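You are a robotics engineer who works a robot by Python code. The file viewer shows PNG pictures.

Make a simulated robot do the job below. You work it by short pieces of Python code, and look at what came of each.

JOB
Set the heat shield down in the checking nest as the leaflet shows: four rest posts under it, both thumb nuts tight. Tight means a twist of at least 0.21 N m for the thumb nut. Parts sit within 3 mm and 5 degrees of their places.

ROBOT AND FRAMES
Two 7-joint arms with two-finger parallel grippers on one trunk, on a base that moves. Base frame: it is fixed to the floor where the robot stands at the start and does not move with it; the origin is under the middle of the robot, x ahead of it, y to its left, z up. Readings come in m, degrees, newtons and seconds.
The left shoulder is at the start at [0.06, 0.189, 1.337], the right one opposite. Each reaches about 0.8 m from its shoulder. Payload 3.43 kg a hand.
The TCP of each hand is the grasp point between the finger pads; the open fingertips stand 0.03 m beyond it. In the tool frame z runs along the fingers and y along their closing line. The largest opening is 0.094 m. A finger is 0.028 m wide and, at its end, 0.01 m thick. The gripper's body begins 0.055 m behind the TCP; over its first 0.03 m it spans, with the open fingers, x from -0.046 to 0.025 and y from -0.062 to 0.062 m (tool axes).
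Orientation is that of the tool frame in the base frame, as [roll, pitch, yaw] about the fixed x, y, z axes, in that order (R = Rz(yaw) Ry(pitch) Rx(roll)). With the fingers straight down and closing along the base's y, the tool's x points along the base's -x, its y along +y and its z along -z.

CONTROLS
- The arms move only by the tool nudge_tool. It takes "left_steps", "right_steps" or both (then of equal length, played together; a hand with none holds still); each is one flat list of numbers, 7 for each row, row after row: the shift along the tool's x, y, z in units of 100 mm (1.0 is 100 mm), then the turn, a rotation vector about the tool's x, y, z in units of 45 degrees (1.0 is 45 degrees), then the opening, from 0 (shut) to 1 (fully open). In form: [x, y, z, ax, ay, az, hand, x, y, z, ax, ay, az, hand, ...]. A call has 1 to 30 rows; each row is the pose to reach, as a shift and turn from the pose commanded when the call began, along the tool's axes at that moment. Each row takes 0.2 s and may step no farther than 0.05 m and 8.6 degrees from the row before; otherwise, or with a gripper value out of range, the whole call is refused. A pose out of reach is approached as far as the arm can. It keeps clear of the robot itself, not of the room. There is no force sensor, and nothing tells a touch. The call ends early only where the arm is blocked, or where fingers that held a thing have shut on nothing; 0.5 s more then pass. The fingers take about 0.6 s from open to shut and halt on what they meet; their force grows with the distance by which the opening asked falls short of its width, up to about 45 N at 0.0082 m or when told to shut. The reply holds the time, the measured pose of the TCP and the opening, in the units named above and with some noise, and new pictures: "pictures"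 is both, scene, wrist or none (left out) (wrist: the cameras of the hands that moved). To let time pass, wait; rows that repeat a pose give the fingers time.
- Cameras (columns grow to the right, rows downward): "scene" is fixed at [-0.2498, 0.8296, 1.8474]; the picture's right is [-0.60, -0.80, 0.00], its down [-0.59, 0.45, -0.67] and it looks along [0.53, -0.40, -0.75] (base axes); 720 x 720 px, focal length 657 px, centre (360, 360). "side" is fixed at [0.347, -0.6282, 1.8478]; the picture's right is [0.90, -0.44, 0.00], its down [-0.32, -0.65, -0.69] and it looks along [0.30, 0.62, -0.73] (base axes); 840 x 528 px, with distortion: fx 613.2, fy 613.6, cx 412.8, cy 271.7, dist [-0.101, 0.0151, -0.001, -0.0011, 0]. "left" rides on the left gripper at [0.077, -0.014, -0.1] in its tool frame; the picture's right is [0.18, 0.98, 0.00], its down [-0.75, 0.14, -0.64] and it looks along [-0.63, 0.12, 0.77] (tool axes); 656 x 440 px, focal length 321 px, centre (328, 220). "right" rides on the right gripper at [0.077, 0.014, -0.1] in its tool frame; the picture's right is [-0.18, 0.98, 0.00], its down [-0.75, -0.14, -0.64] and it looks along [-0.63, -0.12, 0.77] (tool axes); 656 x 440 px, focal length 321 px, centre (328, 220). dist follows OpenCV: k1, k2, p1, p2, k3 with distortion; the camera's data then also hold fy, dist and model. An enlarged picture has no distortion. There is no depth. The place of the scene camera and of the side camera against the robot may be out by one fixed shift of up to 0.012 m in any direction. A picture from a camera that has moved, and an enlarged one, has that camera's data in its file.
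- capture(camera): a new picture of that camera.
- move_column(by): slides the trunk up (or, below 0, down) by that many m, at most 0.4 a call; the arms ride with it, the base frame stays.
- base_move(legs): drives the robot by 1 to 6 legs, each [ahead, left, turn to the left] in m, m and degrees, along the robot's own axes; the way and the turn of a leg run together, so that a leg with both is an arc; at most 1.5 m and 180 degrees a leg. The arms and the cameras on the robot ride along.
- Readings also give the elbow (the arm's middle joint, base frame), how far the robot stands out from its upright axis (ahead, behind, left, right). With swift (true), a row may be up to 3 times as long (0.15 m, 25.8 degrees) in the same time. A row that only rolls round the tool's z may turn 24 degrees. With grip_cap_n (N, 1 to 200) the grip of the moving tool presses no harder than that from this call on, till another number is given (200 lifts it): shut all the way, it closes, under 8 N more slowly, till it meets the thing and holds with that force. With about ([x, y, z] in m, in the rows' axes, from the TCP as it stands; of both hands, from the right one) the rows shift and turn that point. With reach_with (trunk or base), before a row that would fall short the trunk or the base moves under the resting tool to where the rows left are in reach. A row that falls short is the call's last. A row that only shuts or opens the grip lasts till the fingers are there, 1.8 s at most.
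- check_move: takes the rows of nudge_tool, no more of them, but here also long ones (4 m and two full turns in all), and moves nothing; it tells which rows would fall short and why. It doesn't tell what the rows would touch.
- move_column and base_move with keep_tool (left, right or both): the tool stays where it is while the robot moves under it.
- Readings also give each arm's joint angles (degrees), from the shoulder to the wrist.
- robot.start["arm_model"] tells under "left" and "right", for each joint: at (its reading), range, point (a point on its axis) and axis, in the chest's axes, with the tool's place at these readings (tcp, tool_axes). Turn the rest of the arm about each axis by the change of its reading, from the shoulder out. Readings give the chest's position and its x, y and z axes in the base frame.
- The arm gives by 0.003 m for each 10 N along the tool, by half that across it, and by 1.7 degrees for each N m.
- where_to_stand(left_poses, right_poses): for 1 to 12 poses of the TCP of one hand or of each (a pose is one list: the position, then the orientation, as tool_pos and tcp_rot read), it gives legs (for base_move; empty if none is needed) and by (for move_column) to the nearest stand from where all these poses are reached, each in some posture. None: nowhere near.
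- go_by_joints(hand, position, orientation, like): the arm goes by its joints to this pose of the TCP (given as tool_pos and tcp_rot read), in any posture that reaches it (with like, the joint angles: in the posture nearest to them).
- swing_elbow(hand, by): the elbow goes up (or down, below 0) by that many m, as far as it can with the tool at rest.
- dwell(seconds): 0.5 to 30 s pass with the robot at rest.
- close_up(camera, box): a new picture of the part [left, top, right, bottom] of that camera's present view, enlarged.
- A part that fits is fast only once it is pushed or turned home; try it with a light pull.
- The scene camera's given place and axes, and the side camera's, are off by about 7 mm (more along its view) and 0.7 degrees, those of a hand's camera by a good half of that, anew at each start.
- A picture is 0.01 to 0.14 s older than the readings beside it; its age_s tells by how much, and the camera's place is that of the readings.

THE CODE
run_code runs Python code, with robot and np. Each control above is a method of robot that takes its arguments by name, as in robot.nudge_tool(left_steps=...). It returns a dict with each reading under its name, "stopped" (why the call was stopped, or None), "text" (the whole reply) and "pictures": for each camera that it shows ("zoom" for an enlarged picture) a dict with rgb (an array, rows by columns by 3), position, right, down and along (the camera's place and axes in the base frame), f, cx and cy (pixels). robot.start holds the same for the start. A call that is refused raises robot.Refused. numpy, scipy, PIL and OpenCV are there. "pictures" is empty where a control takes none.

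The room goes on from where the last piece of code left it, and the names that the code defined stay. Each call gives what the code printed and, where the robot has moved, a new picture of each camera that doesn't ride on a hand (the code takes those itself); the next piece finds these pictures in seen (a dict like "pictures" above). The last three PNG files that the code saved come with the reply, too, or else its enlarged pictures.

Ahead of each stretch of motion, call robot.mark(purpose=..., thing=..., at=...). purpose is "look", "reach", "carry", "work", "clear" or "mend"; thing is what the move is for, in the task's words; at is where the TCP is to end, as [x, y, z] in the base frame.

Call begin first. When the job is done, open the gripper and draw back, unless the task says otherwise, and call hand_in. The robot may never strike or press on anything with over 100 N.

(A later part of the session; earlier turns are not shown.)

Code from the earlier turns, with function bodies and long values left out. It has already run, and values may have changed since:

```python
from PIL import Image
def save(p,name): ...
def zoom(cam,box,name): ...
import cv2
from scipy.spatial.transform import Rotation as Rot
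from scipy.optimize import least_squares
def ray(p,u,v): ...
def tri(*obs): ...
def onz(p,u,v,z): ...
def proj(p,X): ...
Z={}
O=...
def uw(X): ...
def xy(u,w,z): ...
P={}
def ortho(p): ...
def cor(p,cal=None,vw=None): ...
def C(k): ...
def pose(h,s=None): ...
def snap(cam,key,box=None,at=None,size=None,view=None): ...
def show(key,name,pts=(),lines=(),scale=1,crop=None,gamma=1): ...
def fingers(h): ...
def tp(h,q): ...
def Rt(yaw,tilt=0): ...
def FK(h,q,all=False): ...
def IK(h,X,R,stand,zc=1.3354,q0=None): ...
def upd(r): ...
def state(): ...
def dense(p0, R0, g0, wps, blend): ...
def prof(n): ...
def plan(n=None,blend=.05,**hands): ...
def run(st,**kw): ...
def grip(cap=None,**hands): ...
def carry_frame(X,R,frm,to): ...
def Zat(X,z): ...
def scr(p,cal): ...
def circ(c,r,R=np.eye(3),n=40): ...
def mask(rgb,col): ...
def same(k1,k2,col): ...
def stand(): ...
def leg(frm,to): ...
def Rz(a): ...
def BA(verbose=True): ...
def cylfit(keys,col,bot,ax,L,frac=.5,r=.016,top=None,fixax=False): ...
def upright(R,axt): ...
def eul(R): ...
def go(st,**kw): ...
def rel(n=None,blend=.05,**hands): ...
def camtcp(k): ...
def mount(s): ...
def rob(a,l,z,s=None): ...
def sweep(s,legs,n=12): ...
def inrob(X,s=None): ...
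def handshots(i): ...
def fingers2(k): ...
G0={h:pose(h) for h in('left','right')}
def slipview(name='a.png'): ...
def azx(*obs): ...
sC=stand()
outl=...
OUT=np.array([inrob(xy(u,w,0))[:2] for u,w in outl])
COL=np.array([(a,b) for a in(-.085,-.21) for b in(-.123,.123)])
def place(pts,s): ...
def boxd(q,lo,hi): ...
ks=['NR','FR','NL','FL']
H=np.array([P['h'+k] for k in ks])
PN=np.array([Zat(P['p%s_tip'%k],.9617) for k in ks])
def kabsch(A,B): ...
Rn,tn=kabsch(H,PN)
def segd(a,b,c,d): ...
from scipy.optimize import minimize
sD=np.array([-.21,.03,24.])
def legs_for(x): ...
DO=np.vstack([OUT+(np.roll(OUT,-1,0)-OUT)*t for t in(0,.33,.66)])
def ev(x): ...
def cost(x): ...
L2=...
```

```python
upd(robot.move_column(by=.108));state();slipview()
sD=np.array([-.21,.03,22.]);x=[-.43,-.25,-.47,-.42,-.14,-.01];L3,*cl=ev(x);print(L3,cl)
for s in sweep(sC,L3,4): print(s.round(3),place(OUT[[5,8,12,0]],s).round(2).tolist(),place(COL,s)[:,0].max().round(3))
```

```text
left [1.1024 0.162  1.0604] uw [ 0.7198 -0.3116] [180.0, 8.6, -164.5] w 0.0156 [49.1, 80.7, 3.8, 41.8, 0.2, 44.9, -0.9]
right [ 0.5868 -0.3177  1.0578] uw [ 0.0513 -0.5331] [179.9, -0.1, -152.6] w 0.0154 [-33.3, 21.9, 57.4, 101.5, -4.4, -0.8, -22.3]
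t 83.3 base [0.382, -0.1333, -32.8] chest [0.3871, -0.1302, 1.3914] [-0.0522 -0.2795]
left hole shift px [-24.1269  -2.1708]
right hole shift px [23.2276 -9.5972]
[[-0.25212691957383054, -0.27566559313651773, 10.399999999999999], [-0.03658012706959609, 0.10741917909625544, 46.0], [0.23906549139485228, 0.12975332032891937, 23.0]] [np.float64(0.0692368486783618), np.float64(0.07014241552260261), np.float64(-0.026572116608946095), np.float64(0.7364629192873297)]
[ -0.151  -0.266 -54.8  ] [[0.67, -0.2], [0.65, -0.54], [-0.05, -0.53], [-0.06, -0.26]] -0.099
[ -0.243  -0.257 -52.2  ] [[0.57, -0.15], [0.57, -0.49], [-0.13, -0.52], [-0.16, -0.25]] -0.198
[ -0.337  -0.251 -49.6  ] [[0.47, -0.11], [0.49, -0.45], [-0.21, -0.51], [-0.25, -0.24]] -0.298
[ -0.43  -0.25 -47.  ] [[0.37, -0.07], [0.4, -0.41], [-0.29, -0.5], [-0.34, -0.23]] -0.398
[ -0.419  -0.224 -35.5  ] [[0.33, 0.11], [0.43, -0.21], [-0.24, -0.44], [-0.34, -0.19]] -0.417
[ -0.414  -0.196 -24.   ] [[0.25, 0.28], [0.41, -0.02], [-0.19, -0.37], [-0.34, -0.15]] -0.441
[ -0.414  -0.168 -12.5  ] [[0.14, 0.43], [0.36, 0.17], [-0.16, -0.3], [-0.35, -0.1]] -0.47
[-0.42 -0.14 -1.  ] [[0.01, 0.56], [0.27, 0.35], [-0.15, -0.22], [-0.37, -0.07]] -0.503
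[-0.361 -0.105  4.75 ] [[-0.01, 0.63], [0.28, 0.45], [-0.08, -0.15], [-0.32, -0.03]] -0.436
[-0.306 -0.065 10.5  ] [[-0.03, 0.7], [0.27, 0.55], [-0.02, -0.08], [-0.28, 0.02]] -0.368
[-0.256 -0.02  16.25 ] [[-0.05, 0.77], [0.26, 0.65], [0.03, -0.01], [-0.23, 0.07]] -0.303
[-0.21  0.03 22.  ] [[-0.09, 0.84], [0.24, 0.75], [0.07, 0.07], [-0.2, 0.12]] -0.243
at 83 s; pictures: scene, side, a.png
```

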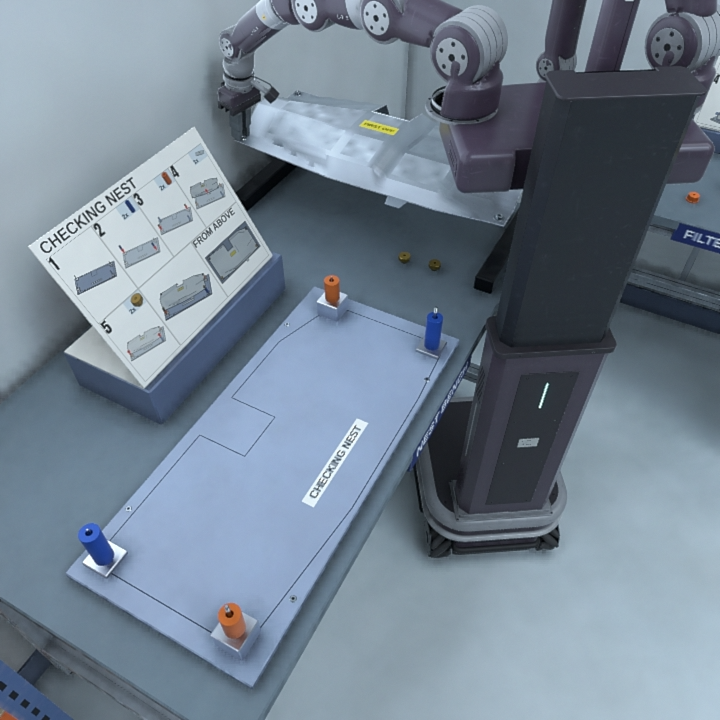

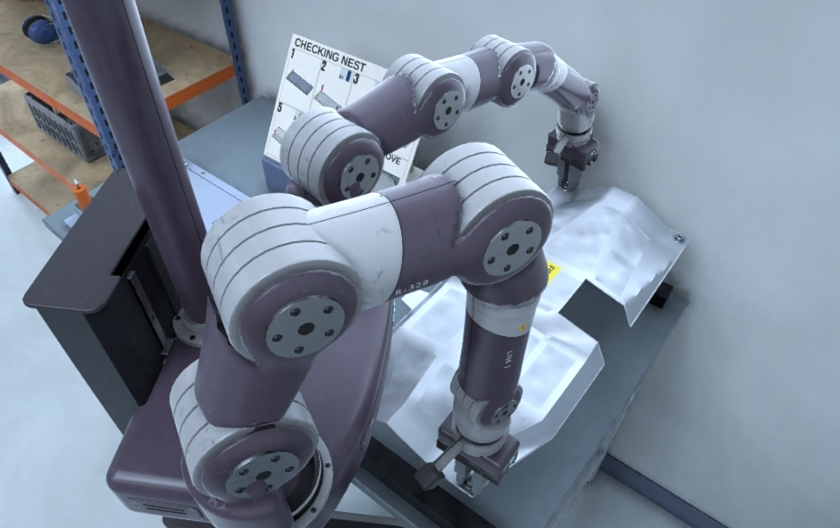

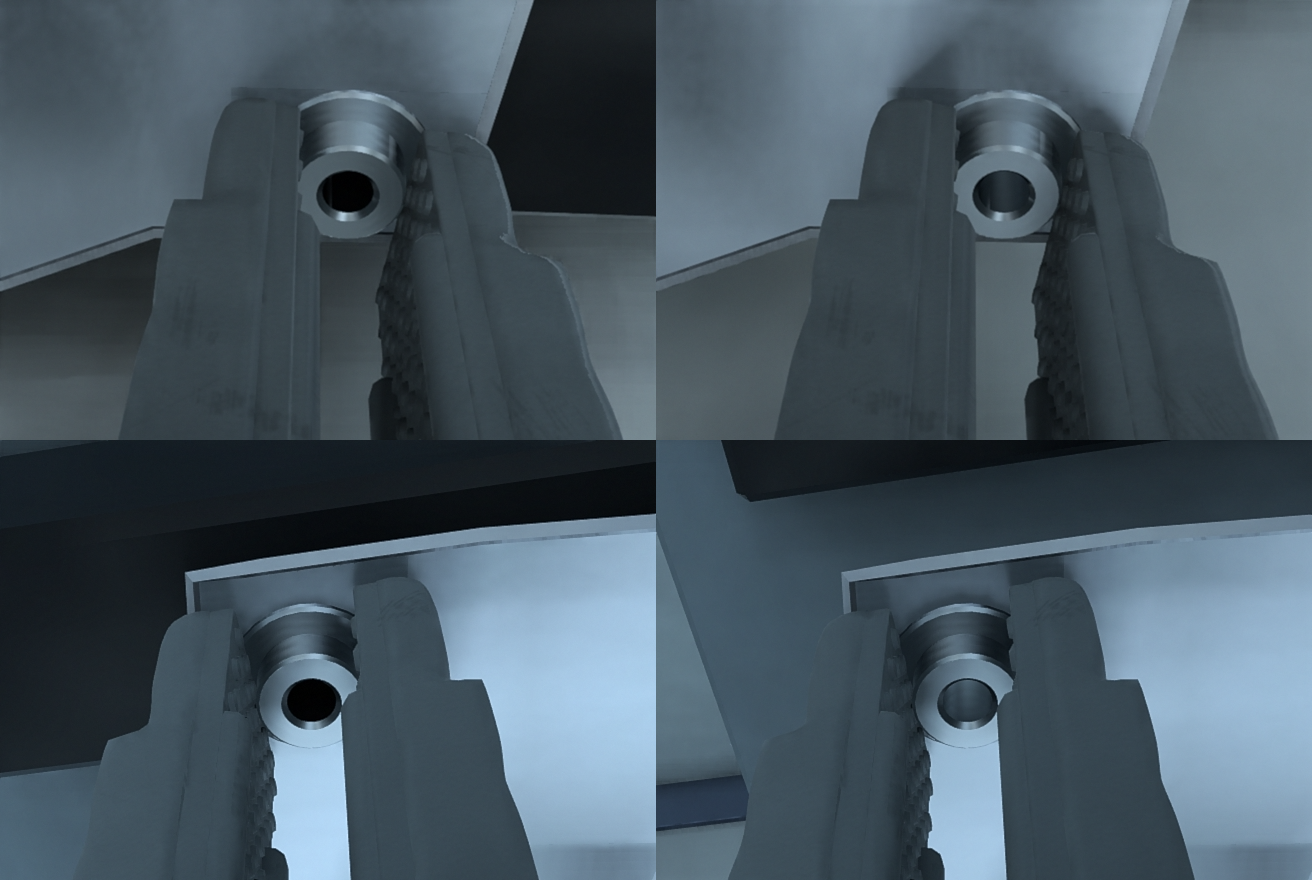

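```python
def rigid(path,pivot,n):
    # path(s) -> (shift, rotvec) of the held body about pivot, in the base frame
    out={}
    for h in('left','right'):
        p0,R0=pose(h);rows=[]
        for s in prof(n):
            d,rv=path(s);X=pivot+d+Rot.from_rotvec(rv).apply(p0-pivot);rows+=list((X-p0)@R0*10)+list(np.array(rv)@R0/(np.pi/4))+[0]
        out[h+'_steps']=[float(a) for a in rows]
    return out
def slipview(name='a.png'):
    ims=[]
    for h in('left','right'):
        snap(h,h[0]+'s',box=[230,95,440,236]);ims.append(np.hstack([Z[h[0]+'16']['rgb'],Z[h[0]+'s']['rgb']]))
    Image.fromarray(np.vstack(ims)).save(name)
T={h:carry_frame(Rn@G0[h][0]+tn+[0,0,.045],Rn@G0[h][1],sD,sC)[0] for h in G0}
pv=(pose('left')[0]+pose('right')[0])/2;d=(T['left']+T['right'])/2-pv;ang=np.radians(90.04-(sD[2]-sC[2]))
t=robot.check_move(**rigid(lambda s:(d*[s,s,s**4],[0,0,ang*s]),pv,16))['text'];print(d,t)
if 'every row' in t:
    r=upd(robot.base_move(legs=L3));state();print(stand());slipview()
```

```text
[-0.0047 -0.2272 -0.0272] every row is in reach
left [-0.0366  0.85    1.0595] uw [-0.0294  0.7881] [180.0, 8.9, -84.9] w 0.0156 [49.1, 80.0, 4.3, 42.7, 0.1, 43.9, -0.8]
right [0.3402 0.2558 1.0591] uw [0.0658 0.091 ] [179.9, 0.0, -73.0] w 0.0154 [-33.3, 22.3, 56.3, 102.7, -4.9, -1.5, -22.0]
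t 89.9 base [0.121, 0.0907, 46.7] chest [0.1188, 0.0949, 1.3905] [-0.2025  0.0368]
[-0.2022  0.0321 22.1   ]
at 90 s; pictures: scene, side, a.png
```

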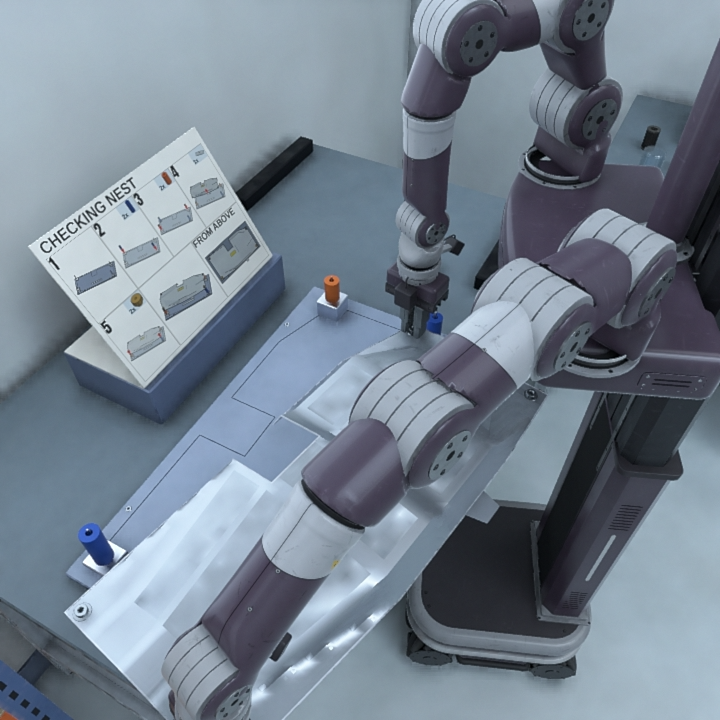

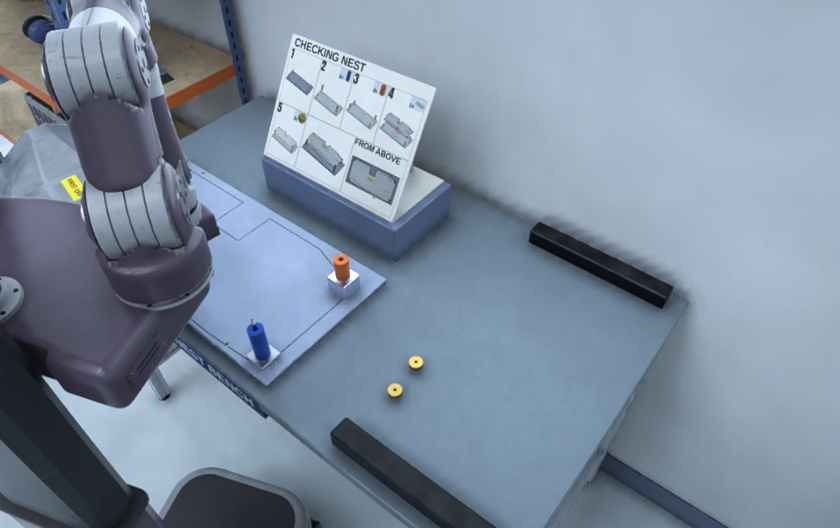

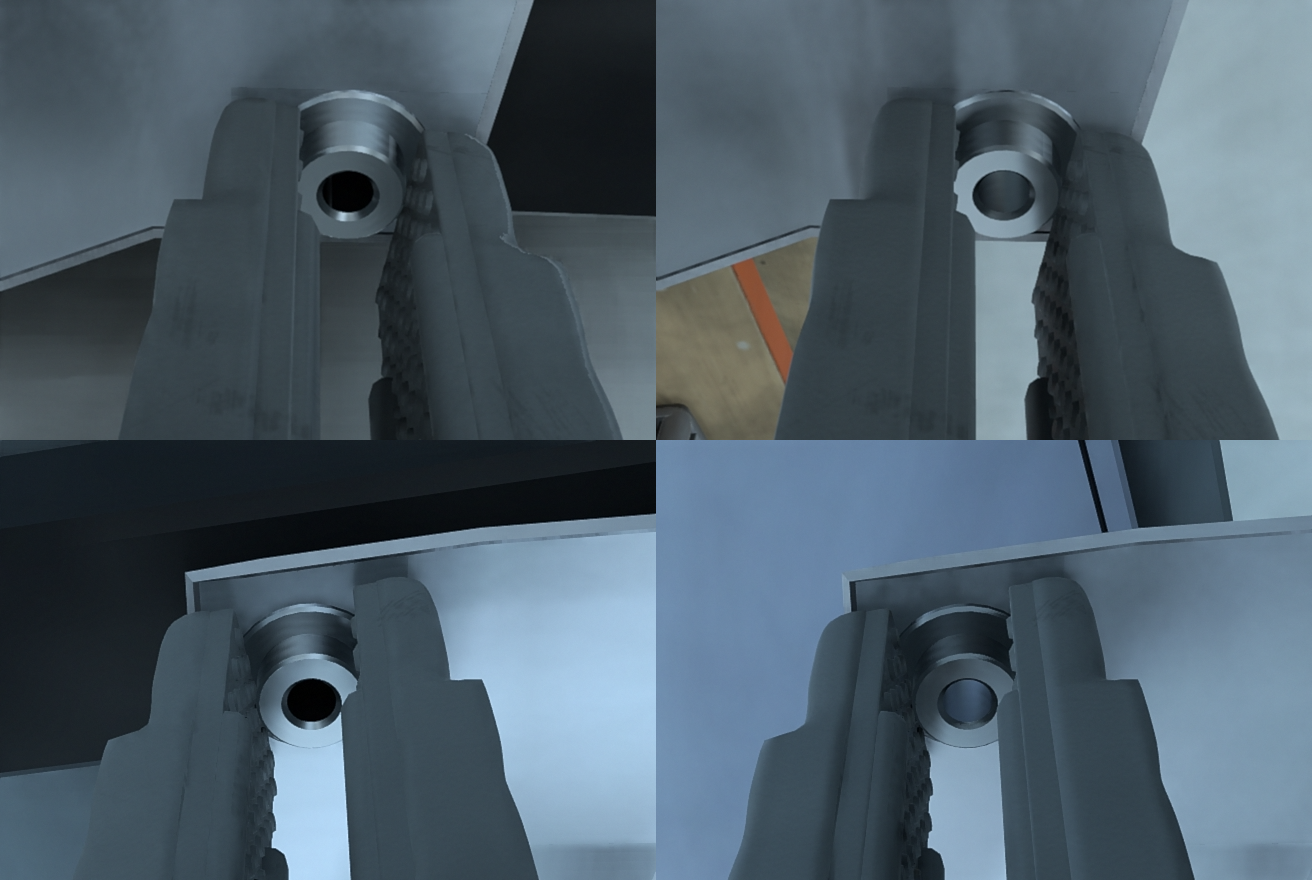

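```python
BT={'left':np.array([.0045,0,.026]),'right':np.array([0,0,.0235])}
def bush(h): return ((pose(h)[0]+camtcp(h[0]+'s')[0])/2+pose(h)[1]@BT[h])
a,b=bush('left'),bush('right');A,B=Zat(P['pNL_tip'],1.002),Zat(P['pFR_tip'],1.002);print(a,b,np.linalg.norm(a-b))
pv=(a+b)/2;d=(A+B)/2-pv;ang=np.arctan2(*(A-B)[1::-1])-np.arctan2(*(a-b)[1::-1]);print(d,np.degrees(ang))
go(rigid(lambda s:(d*[s,s,s**6],[0,0,ang*s]),pv,15));state();slipview()
print(bush('left')-A,bush('right')-B)
def corners(zt,name='b.png'):
    ims=[]
    for cam,k in(('scene','NL'),('scene','FL'),('scene','FR'),('side','NR'),('side','FR'),('scene','NR')):
        X=Zat(P['p%s_tip'%k],zt);key='c_'+cam+k;p=snap(cam,key,at=Zat(X,.985),size=120 if cam=='scene' else 140);Hh,Ww=p['rgb'].shape[:2]
        pts=[X]+([X+Rn@(P['sh'+k]-P['h'+k])] if 'sh'+k in P else [])
        cr=[Ww//2-110,Hh//2-110,Ww//2+110,Hh//2+110];p['crop']=cr;show(key,'/tmp/t.jpg',pts=pts,scale=2,crop=cr);ims.append(np.array(Image.open('/tmp/t.jpg')))
    Image.fromarray(np.vstack([np.hstack(ims[:3]),np.hstack(ims[3:])])).save(name)
corners(1.002)
snap('right','r17');show('r17','c.png',pts=[P['scrFR'],Zat(P['pFR_tip'],1.002),P['cornNR']],lines=[circ(Zat(P['pFR_tip'],.905),.016)],scale=2)
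```

```text
[-0.0367  0.8493  1.0334] [0.3408 0.2559 1.0348] 0.7032646429422672
[ 0.216  -0.0488 -0.0321] 10.543539794165095
left [0.1277 0.7614 1.0296] uw [0.0831 0.6391] [-179.8, 8.8, -74.5] w 0.0156 [29.8, 64.3, 18.4, 65.1, -9.8, 24.5, 37.6]
right [0.6086 0.2459 1.0268] uw [ 0.3057 -0.0298] [179.9, 0.1, -62.5] w 0.0154 [9.1, 43.9, 42.7, 74.6, 0.4, 18.7, -80.2]
t 93.4 base [0.121, 0.0906, 46.7] chest [0.1206, 0.0932, 1.3878] [-0.2015  0.0345]
[ 0.     -0.      0.0003] [ 0.0003 -0.0009  0.0015]
at 93 s; pictures: scene, side, a.png, b.png, c.png
```

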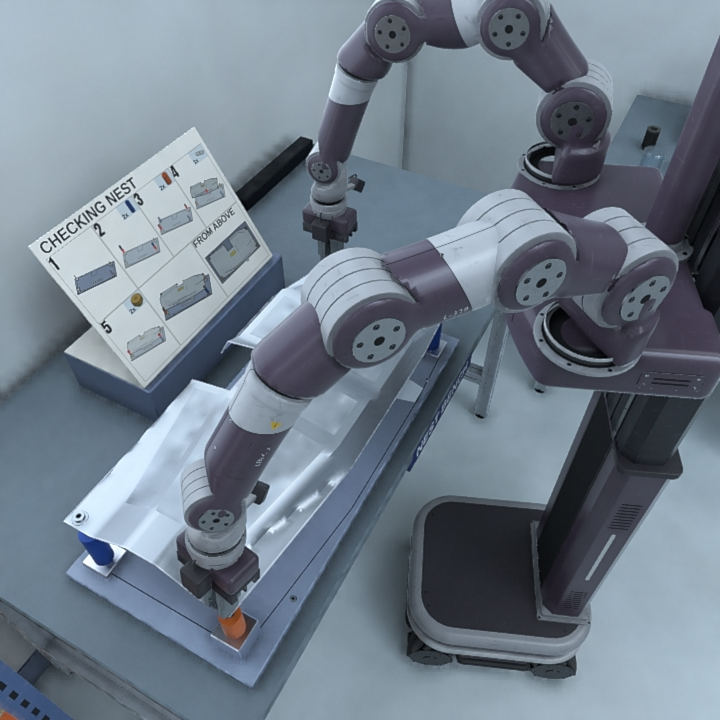

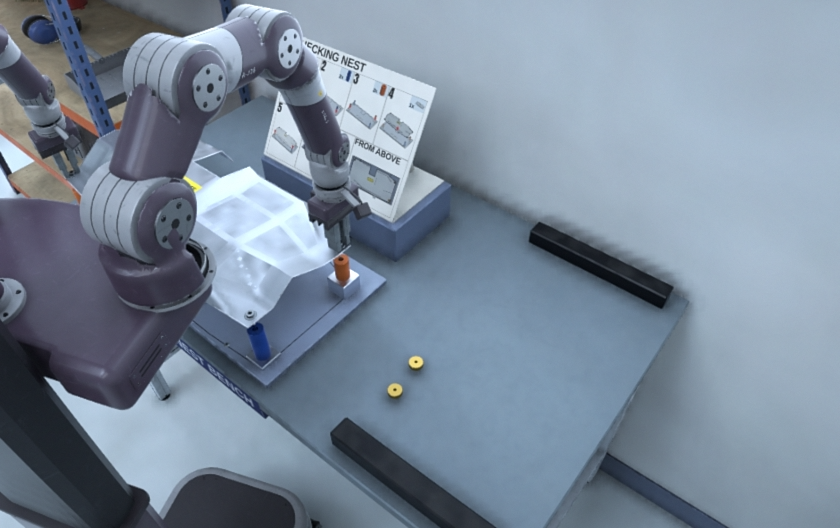

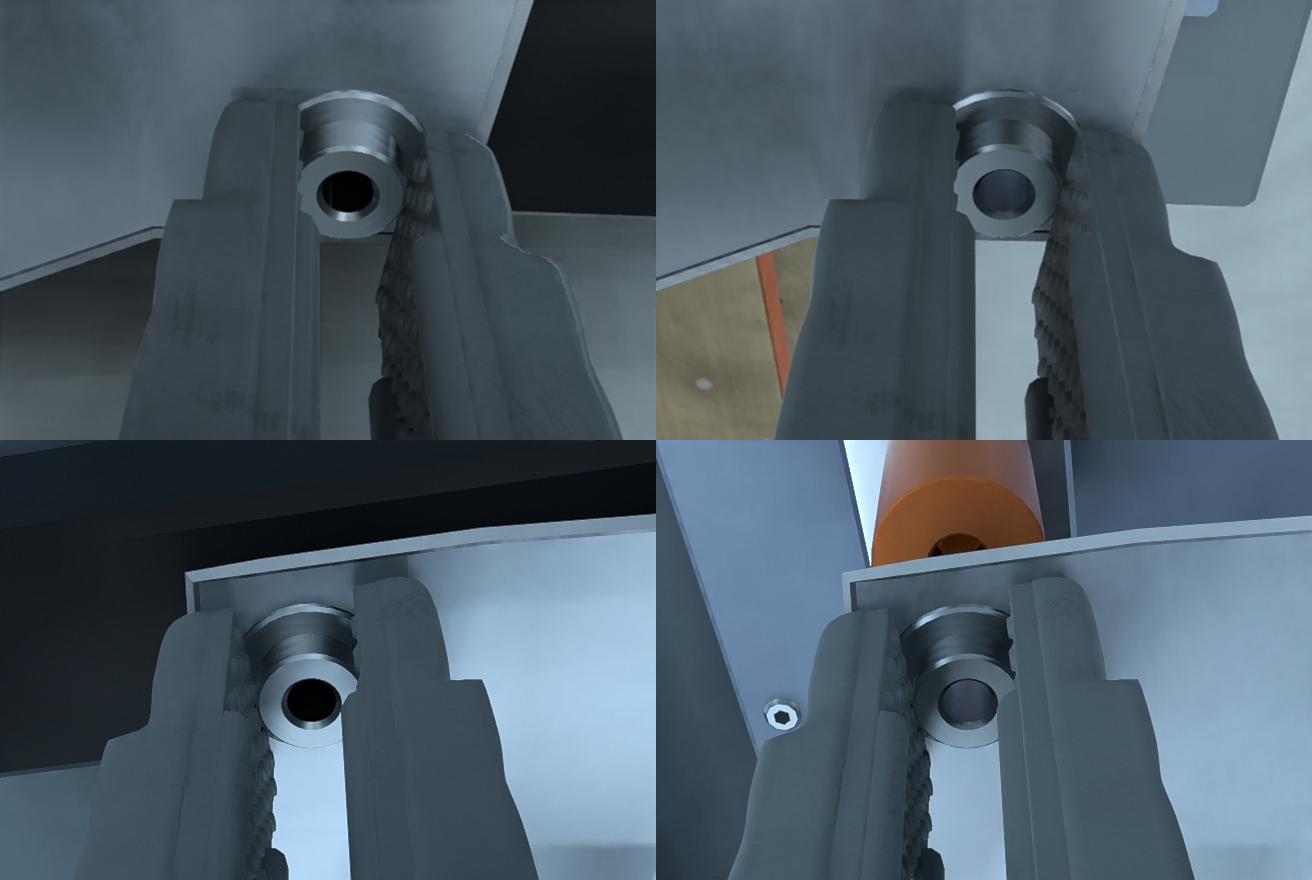

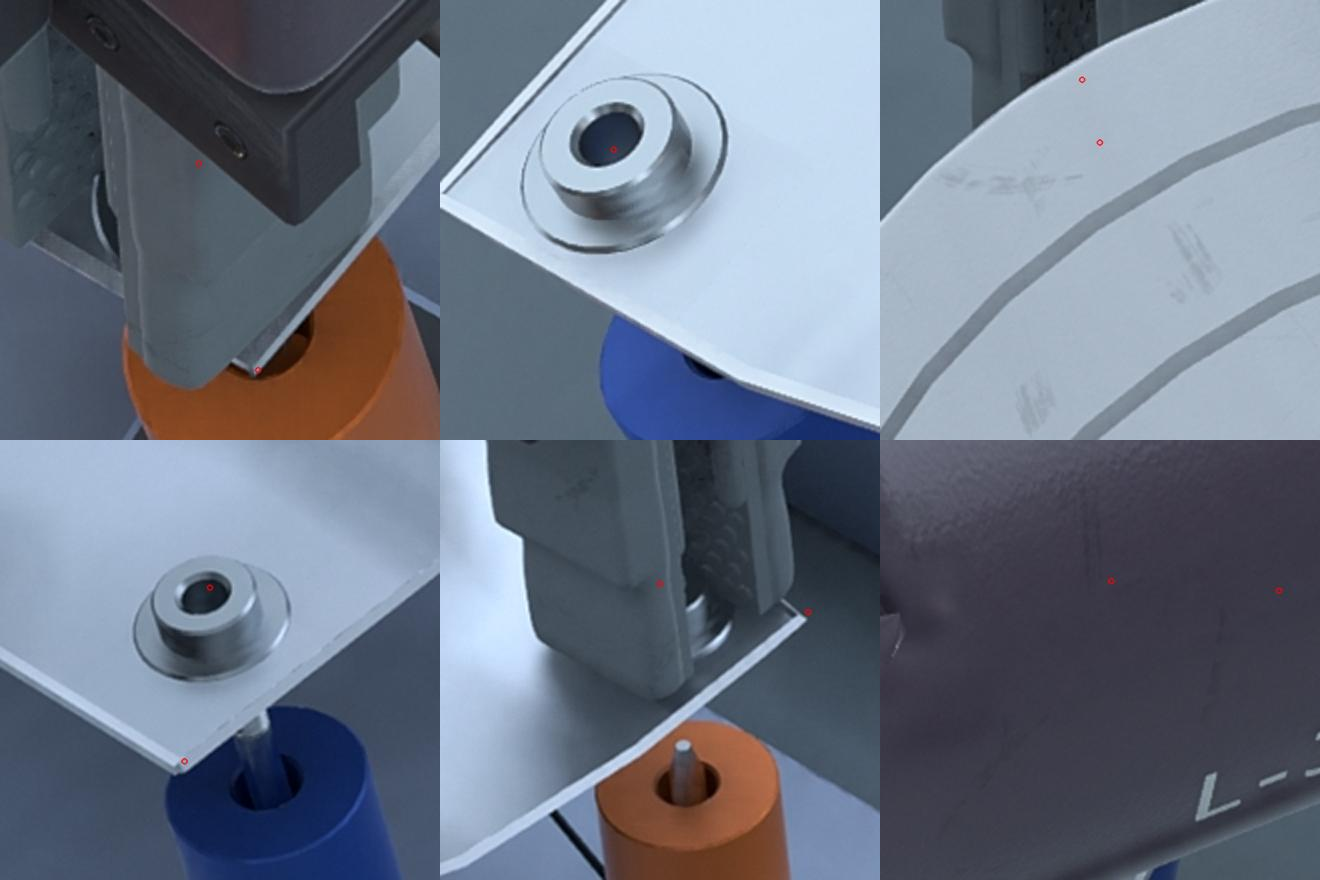

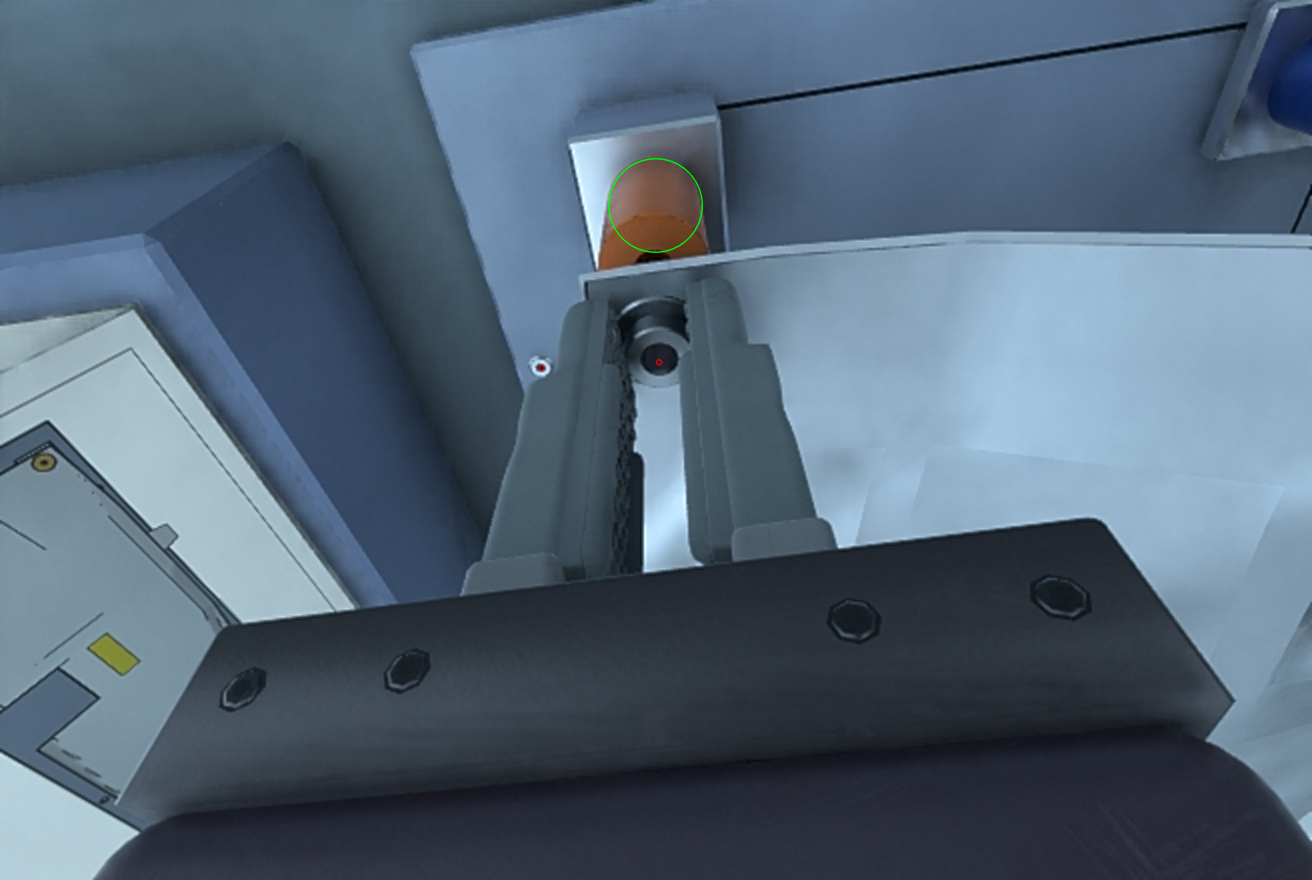

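```python
X=Zat(P['pNL_tip'],1.002);snap('side','c_sideNL',at=X,size=140);u0,v0=proj(C('c_sideNL'),X).astype(int);cr=[u0-120,v0-120,u0+120,v0+120];Z['c_sideNL']['crop']=cr
show('c_sideNL','a.png',pts=[X,X+Rn@(P['shNL']-P['hNL'])],scale=4,crop=cr)
print((proj(C('c_sideFR'),P['pFR_tip'])-Z['c_sideFR']['crop'][:2])*2+440)
for k in('pNR_tip','pNL_tip','pFL_tip','pFR_tip'):
    print(k,[(o[0],(proj(C(o[0]),P[k])-o[1:3]).round(1).tolist()) for o in O[k]])
```

```text
[680.3613 742.0072]
pNR_tip [('sc_R', [0.4, 0.7]), ('si_R', [0.3, -0.8]), ('l0', [-0.6, 0.3]), ('r0', [-0.2, -0.2]), ('l6', [0.6, 0.5])]
pNL_tip [('sc_NL', [-0.2, 0.0]), ('si_NL', [-0.2, 0.3]), ('l11', [0.2, -0.0])]
pFL_tip [('sc_FL', [-0.1, -0.0]), ('l10', [0.1, -0.8]), ('r5', [0.0, -0.6]), ('r6', [0.1, -0.2]), ('si6', [0.1, -1.0])]
pFR_tip [('sc_R', [0.1, -0.3]), ('si_R', [0.5, 0.5]), ('l0', [-0.1, 0.0]), ('sc11', [0.0, 0.5]), ('si11', [0.0, -0.3])]
at 93 s; pictures: a.png
```

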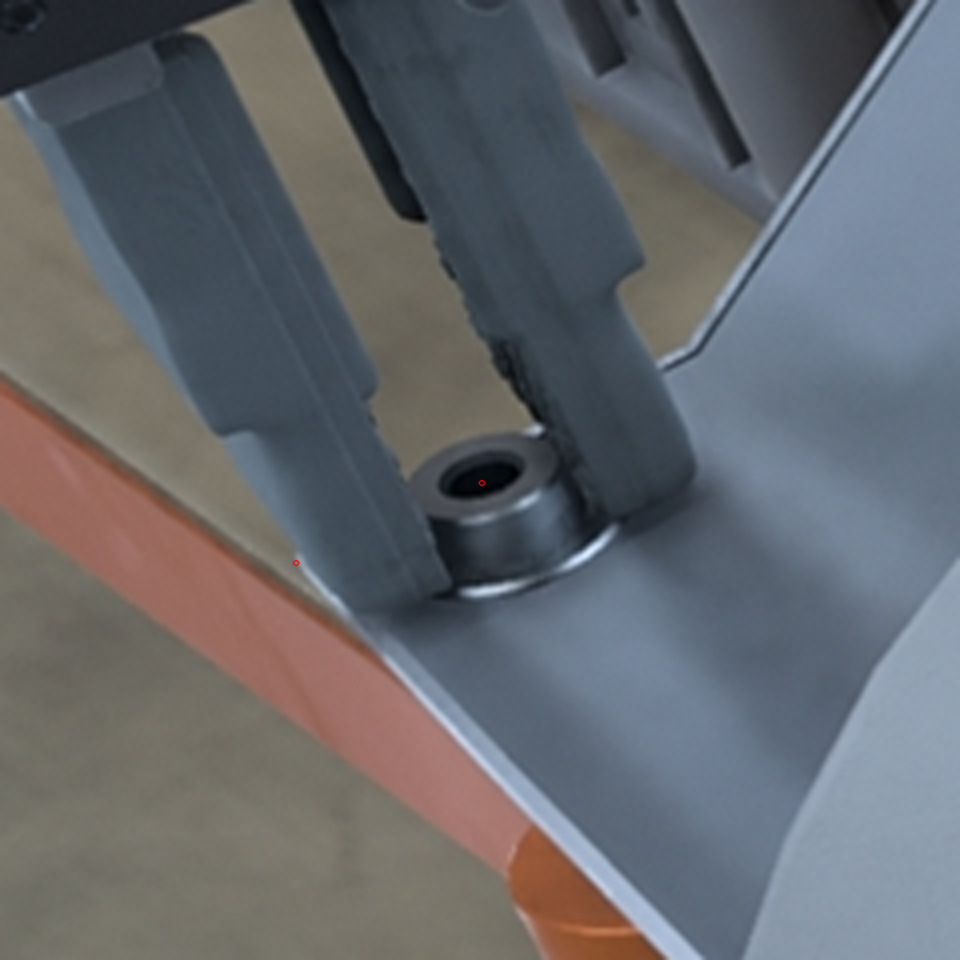

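```python
def fitshield(zt,obs,zs):
    B={k:Zat(P['p%s_tip'%k],zt) for k in ks};c=np.mean(list(B.values()),0)
    def tf(x,X): return c+x[:3]+Rot.from_rotvec(x[3:]).apply(X-c)
    def f(x):
        r=[]
        for key,k,corner,dp,sg in obs:
            X=B[k]+(Rn@(P['sh'+k]-P['h'+k]) if corner else 0);r+=list((proj(C(key),tf(x,X))-proj(C(key),X)-dp)/sg)
        return r+[(tf(x,B[k])[2]-z)/.001 for k,z in zs.items()]
    s=least_squares(f,np.zeros(6),x_scale=.001);print(np.round(s.fun,1),np.degrees(s.x[3:]))
    E={k:tf(s.x,B[k])-B[k] for k in ks}
    for k in ks: print(k,(E[k]*1e3).round(2))
    return s.x,c,E
x,c,E=fitshield(1.002,[('c_sceneNL','NL',1,(-.5,2),2.5),('c_sceneFL','FL',0,(-3.2,-7.5),1),('c_sideNR','NR',0,(-3.5,2.2),1),('c_sideFR','FR',1,(-1.2,1),2.5),('c_sideNL','NL',0,(.75,-2.25),1),('r17','FR',0,(0,-2),.7)],{'NL':1.0023,'FR':1.0035})
```

```text
[-1.3 -1.9  0.3  0.7  1.8  0.4  0.3  0.1  0.3 -0.   2.2  1.8  0.4 -1.2] [ 0.1815 -0.1529 -0.1363]
NR [-0.72 -0.29 -0.53]
FR [-0.49 -0.8   0.35]
NL [0.74 0.34 0.7 ]
FL [ 0.99 -0.21  1.66]
at 93 s; pictures: none, as the robot has not moved
```

```python
f3=lambda s:min(1,s*2.5)
go(rigid(lambda s:(np.array([-.0001*f3(s),.00025*f3(s),-.017*s]),[0,0,np.radians(.11)*f3(s)]),c,5));state();slipview()
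print(bush('left')-Zat(P['pNL_tip'],.985),bush('right')-Zat(P['pFR_tip'],.985))
corners(.985)
def sideNL(zt,name='c.png'):
    X=Zat(P['pNL_tip'],zt);snap('side','c_sideNL',at=X,size=140);u0,v0=proj(C('c_sideNL'),X).astype(int);cr=[u0-100,v0-100,u0+100,v0+100];show('c_sideNL',name,pts=[X],scale=3,crop=cr)
sideNL(.985)
```

```text
left [0.127  0.7606 1.0126] uw [0.0821 0.6387] [-179.8, 8.8, -74.4] w 0.0156 [29.9, 67.0, 18.4, 63.2, -10.1, 23.7, 37.9]
right [0.6079 0.2459 1.0109] uw [ 0.3051 -0.0295] [179.9, 0.0, -62.4] w 0.0154 [9.0, 47.1, 42.7, 72.4, 0.1, 17.7, -79.9]
t 95.4 base [0.121, 0.0906, 46.7] chest [0.1211, 0.0932, 1.3878] [-0.2011  0.0343]
[-0.0005 -0.0006  0.0003] [ 0.0001 -0.001   0.0023]
at 95 s; pictures: scene, side, a.png, b.png, c.png
```

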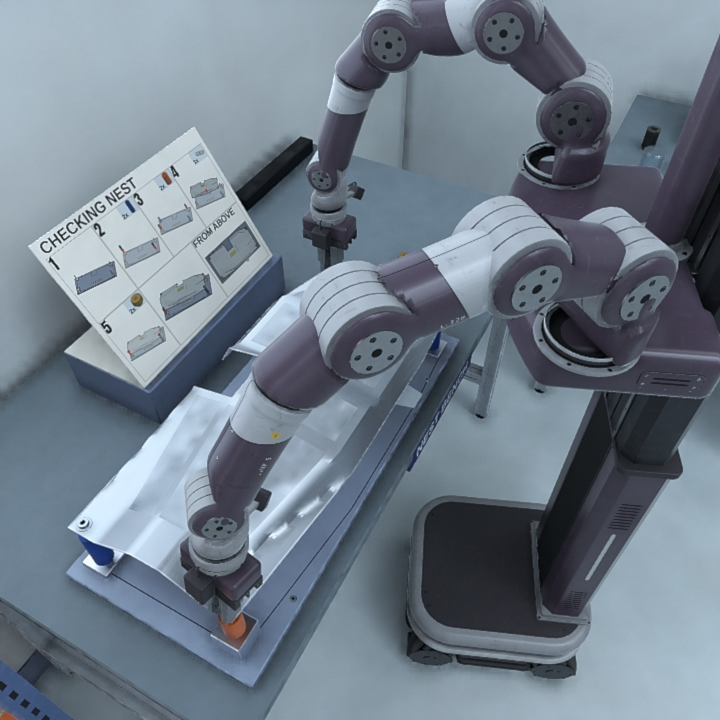

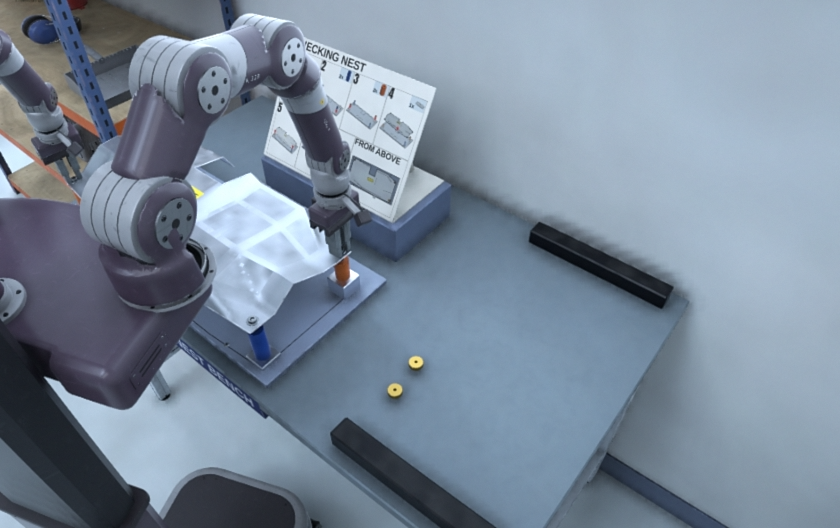

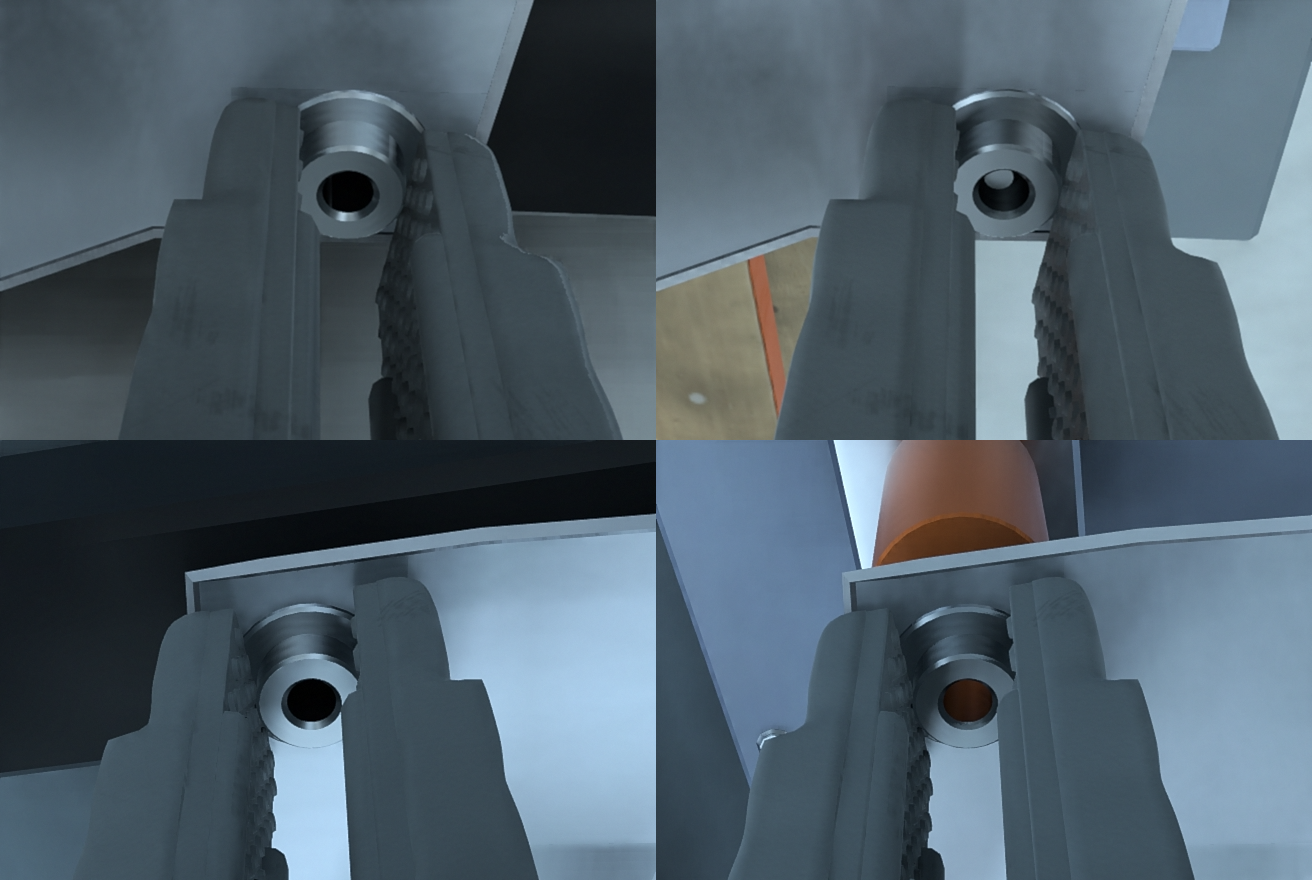

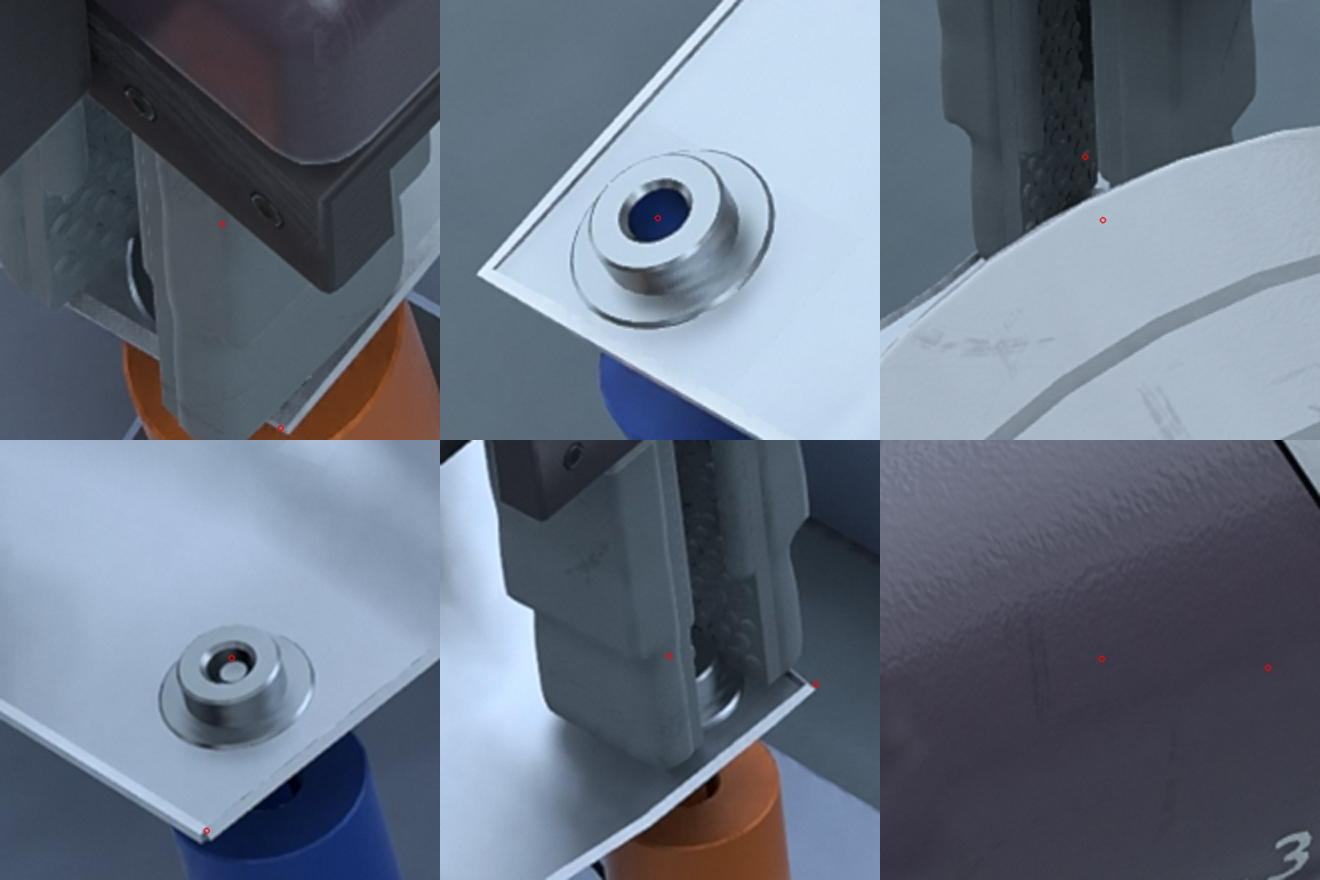

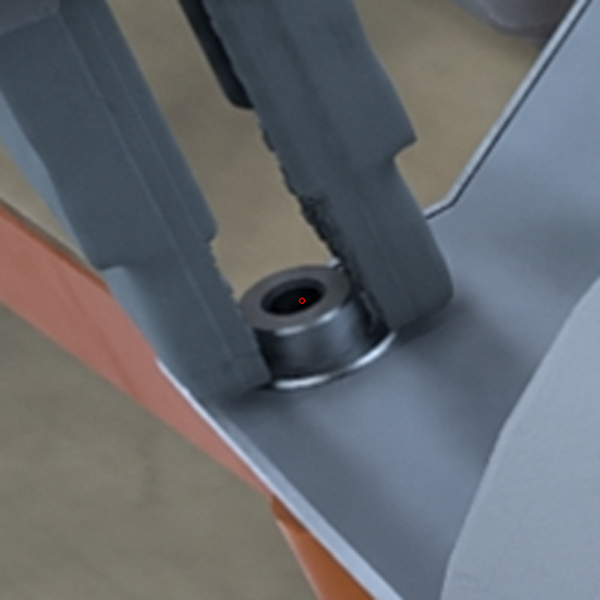

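```python
go(rigid(lambda s:(np.array([.0003*f3(s),.0002*f3(s),-.0255*s]),[0,0,0]),c,6));state();slipview()
print(bush('left')-Zat(P['pNL_tip'],.963),bush('right')-Zat(P['pFR_tip'],.963))
corners(.963);sideNL(.963)
```

```text
left [0.1264 0.7604 0.9986] uw [0.0815 0.6388] [-179.7, 9.2, -74.4] w 0.0156 [29.5, 71.1, 17.4, 59.5, -10.4, 24.4, 38.5]
right [0.6082 0.2461 0.9951] uw [ 0.3054 -0.0294] [-179.6, 0.2, -62.4] w 0.0154 [8.8, 50.9, 41.9, 69.4, 0.2, 17.5, -79.8]
t 96.8 base [0.121, 0.0906, 46.7] chest [0.1167, 0.0875, 1.39] [-0.2075  0.031 ]
[-0.0014 -0.0006  0.0089] [ 0.0006 -0.0005  0.0099]
at 97 s; pictures: scene, side, a.png, b.png, c.png
```

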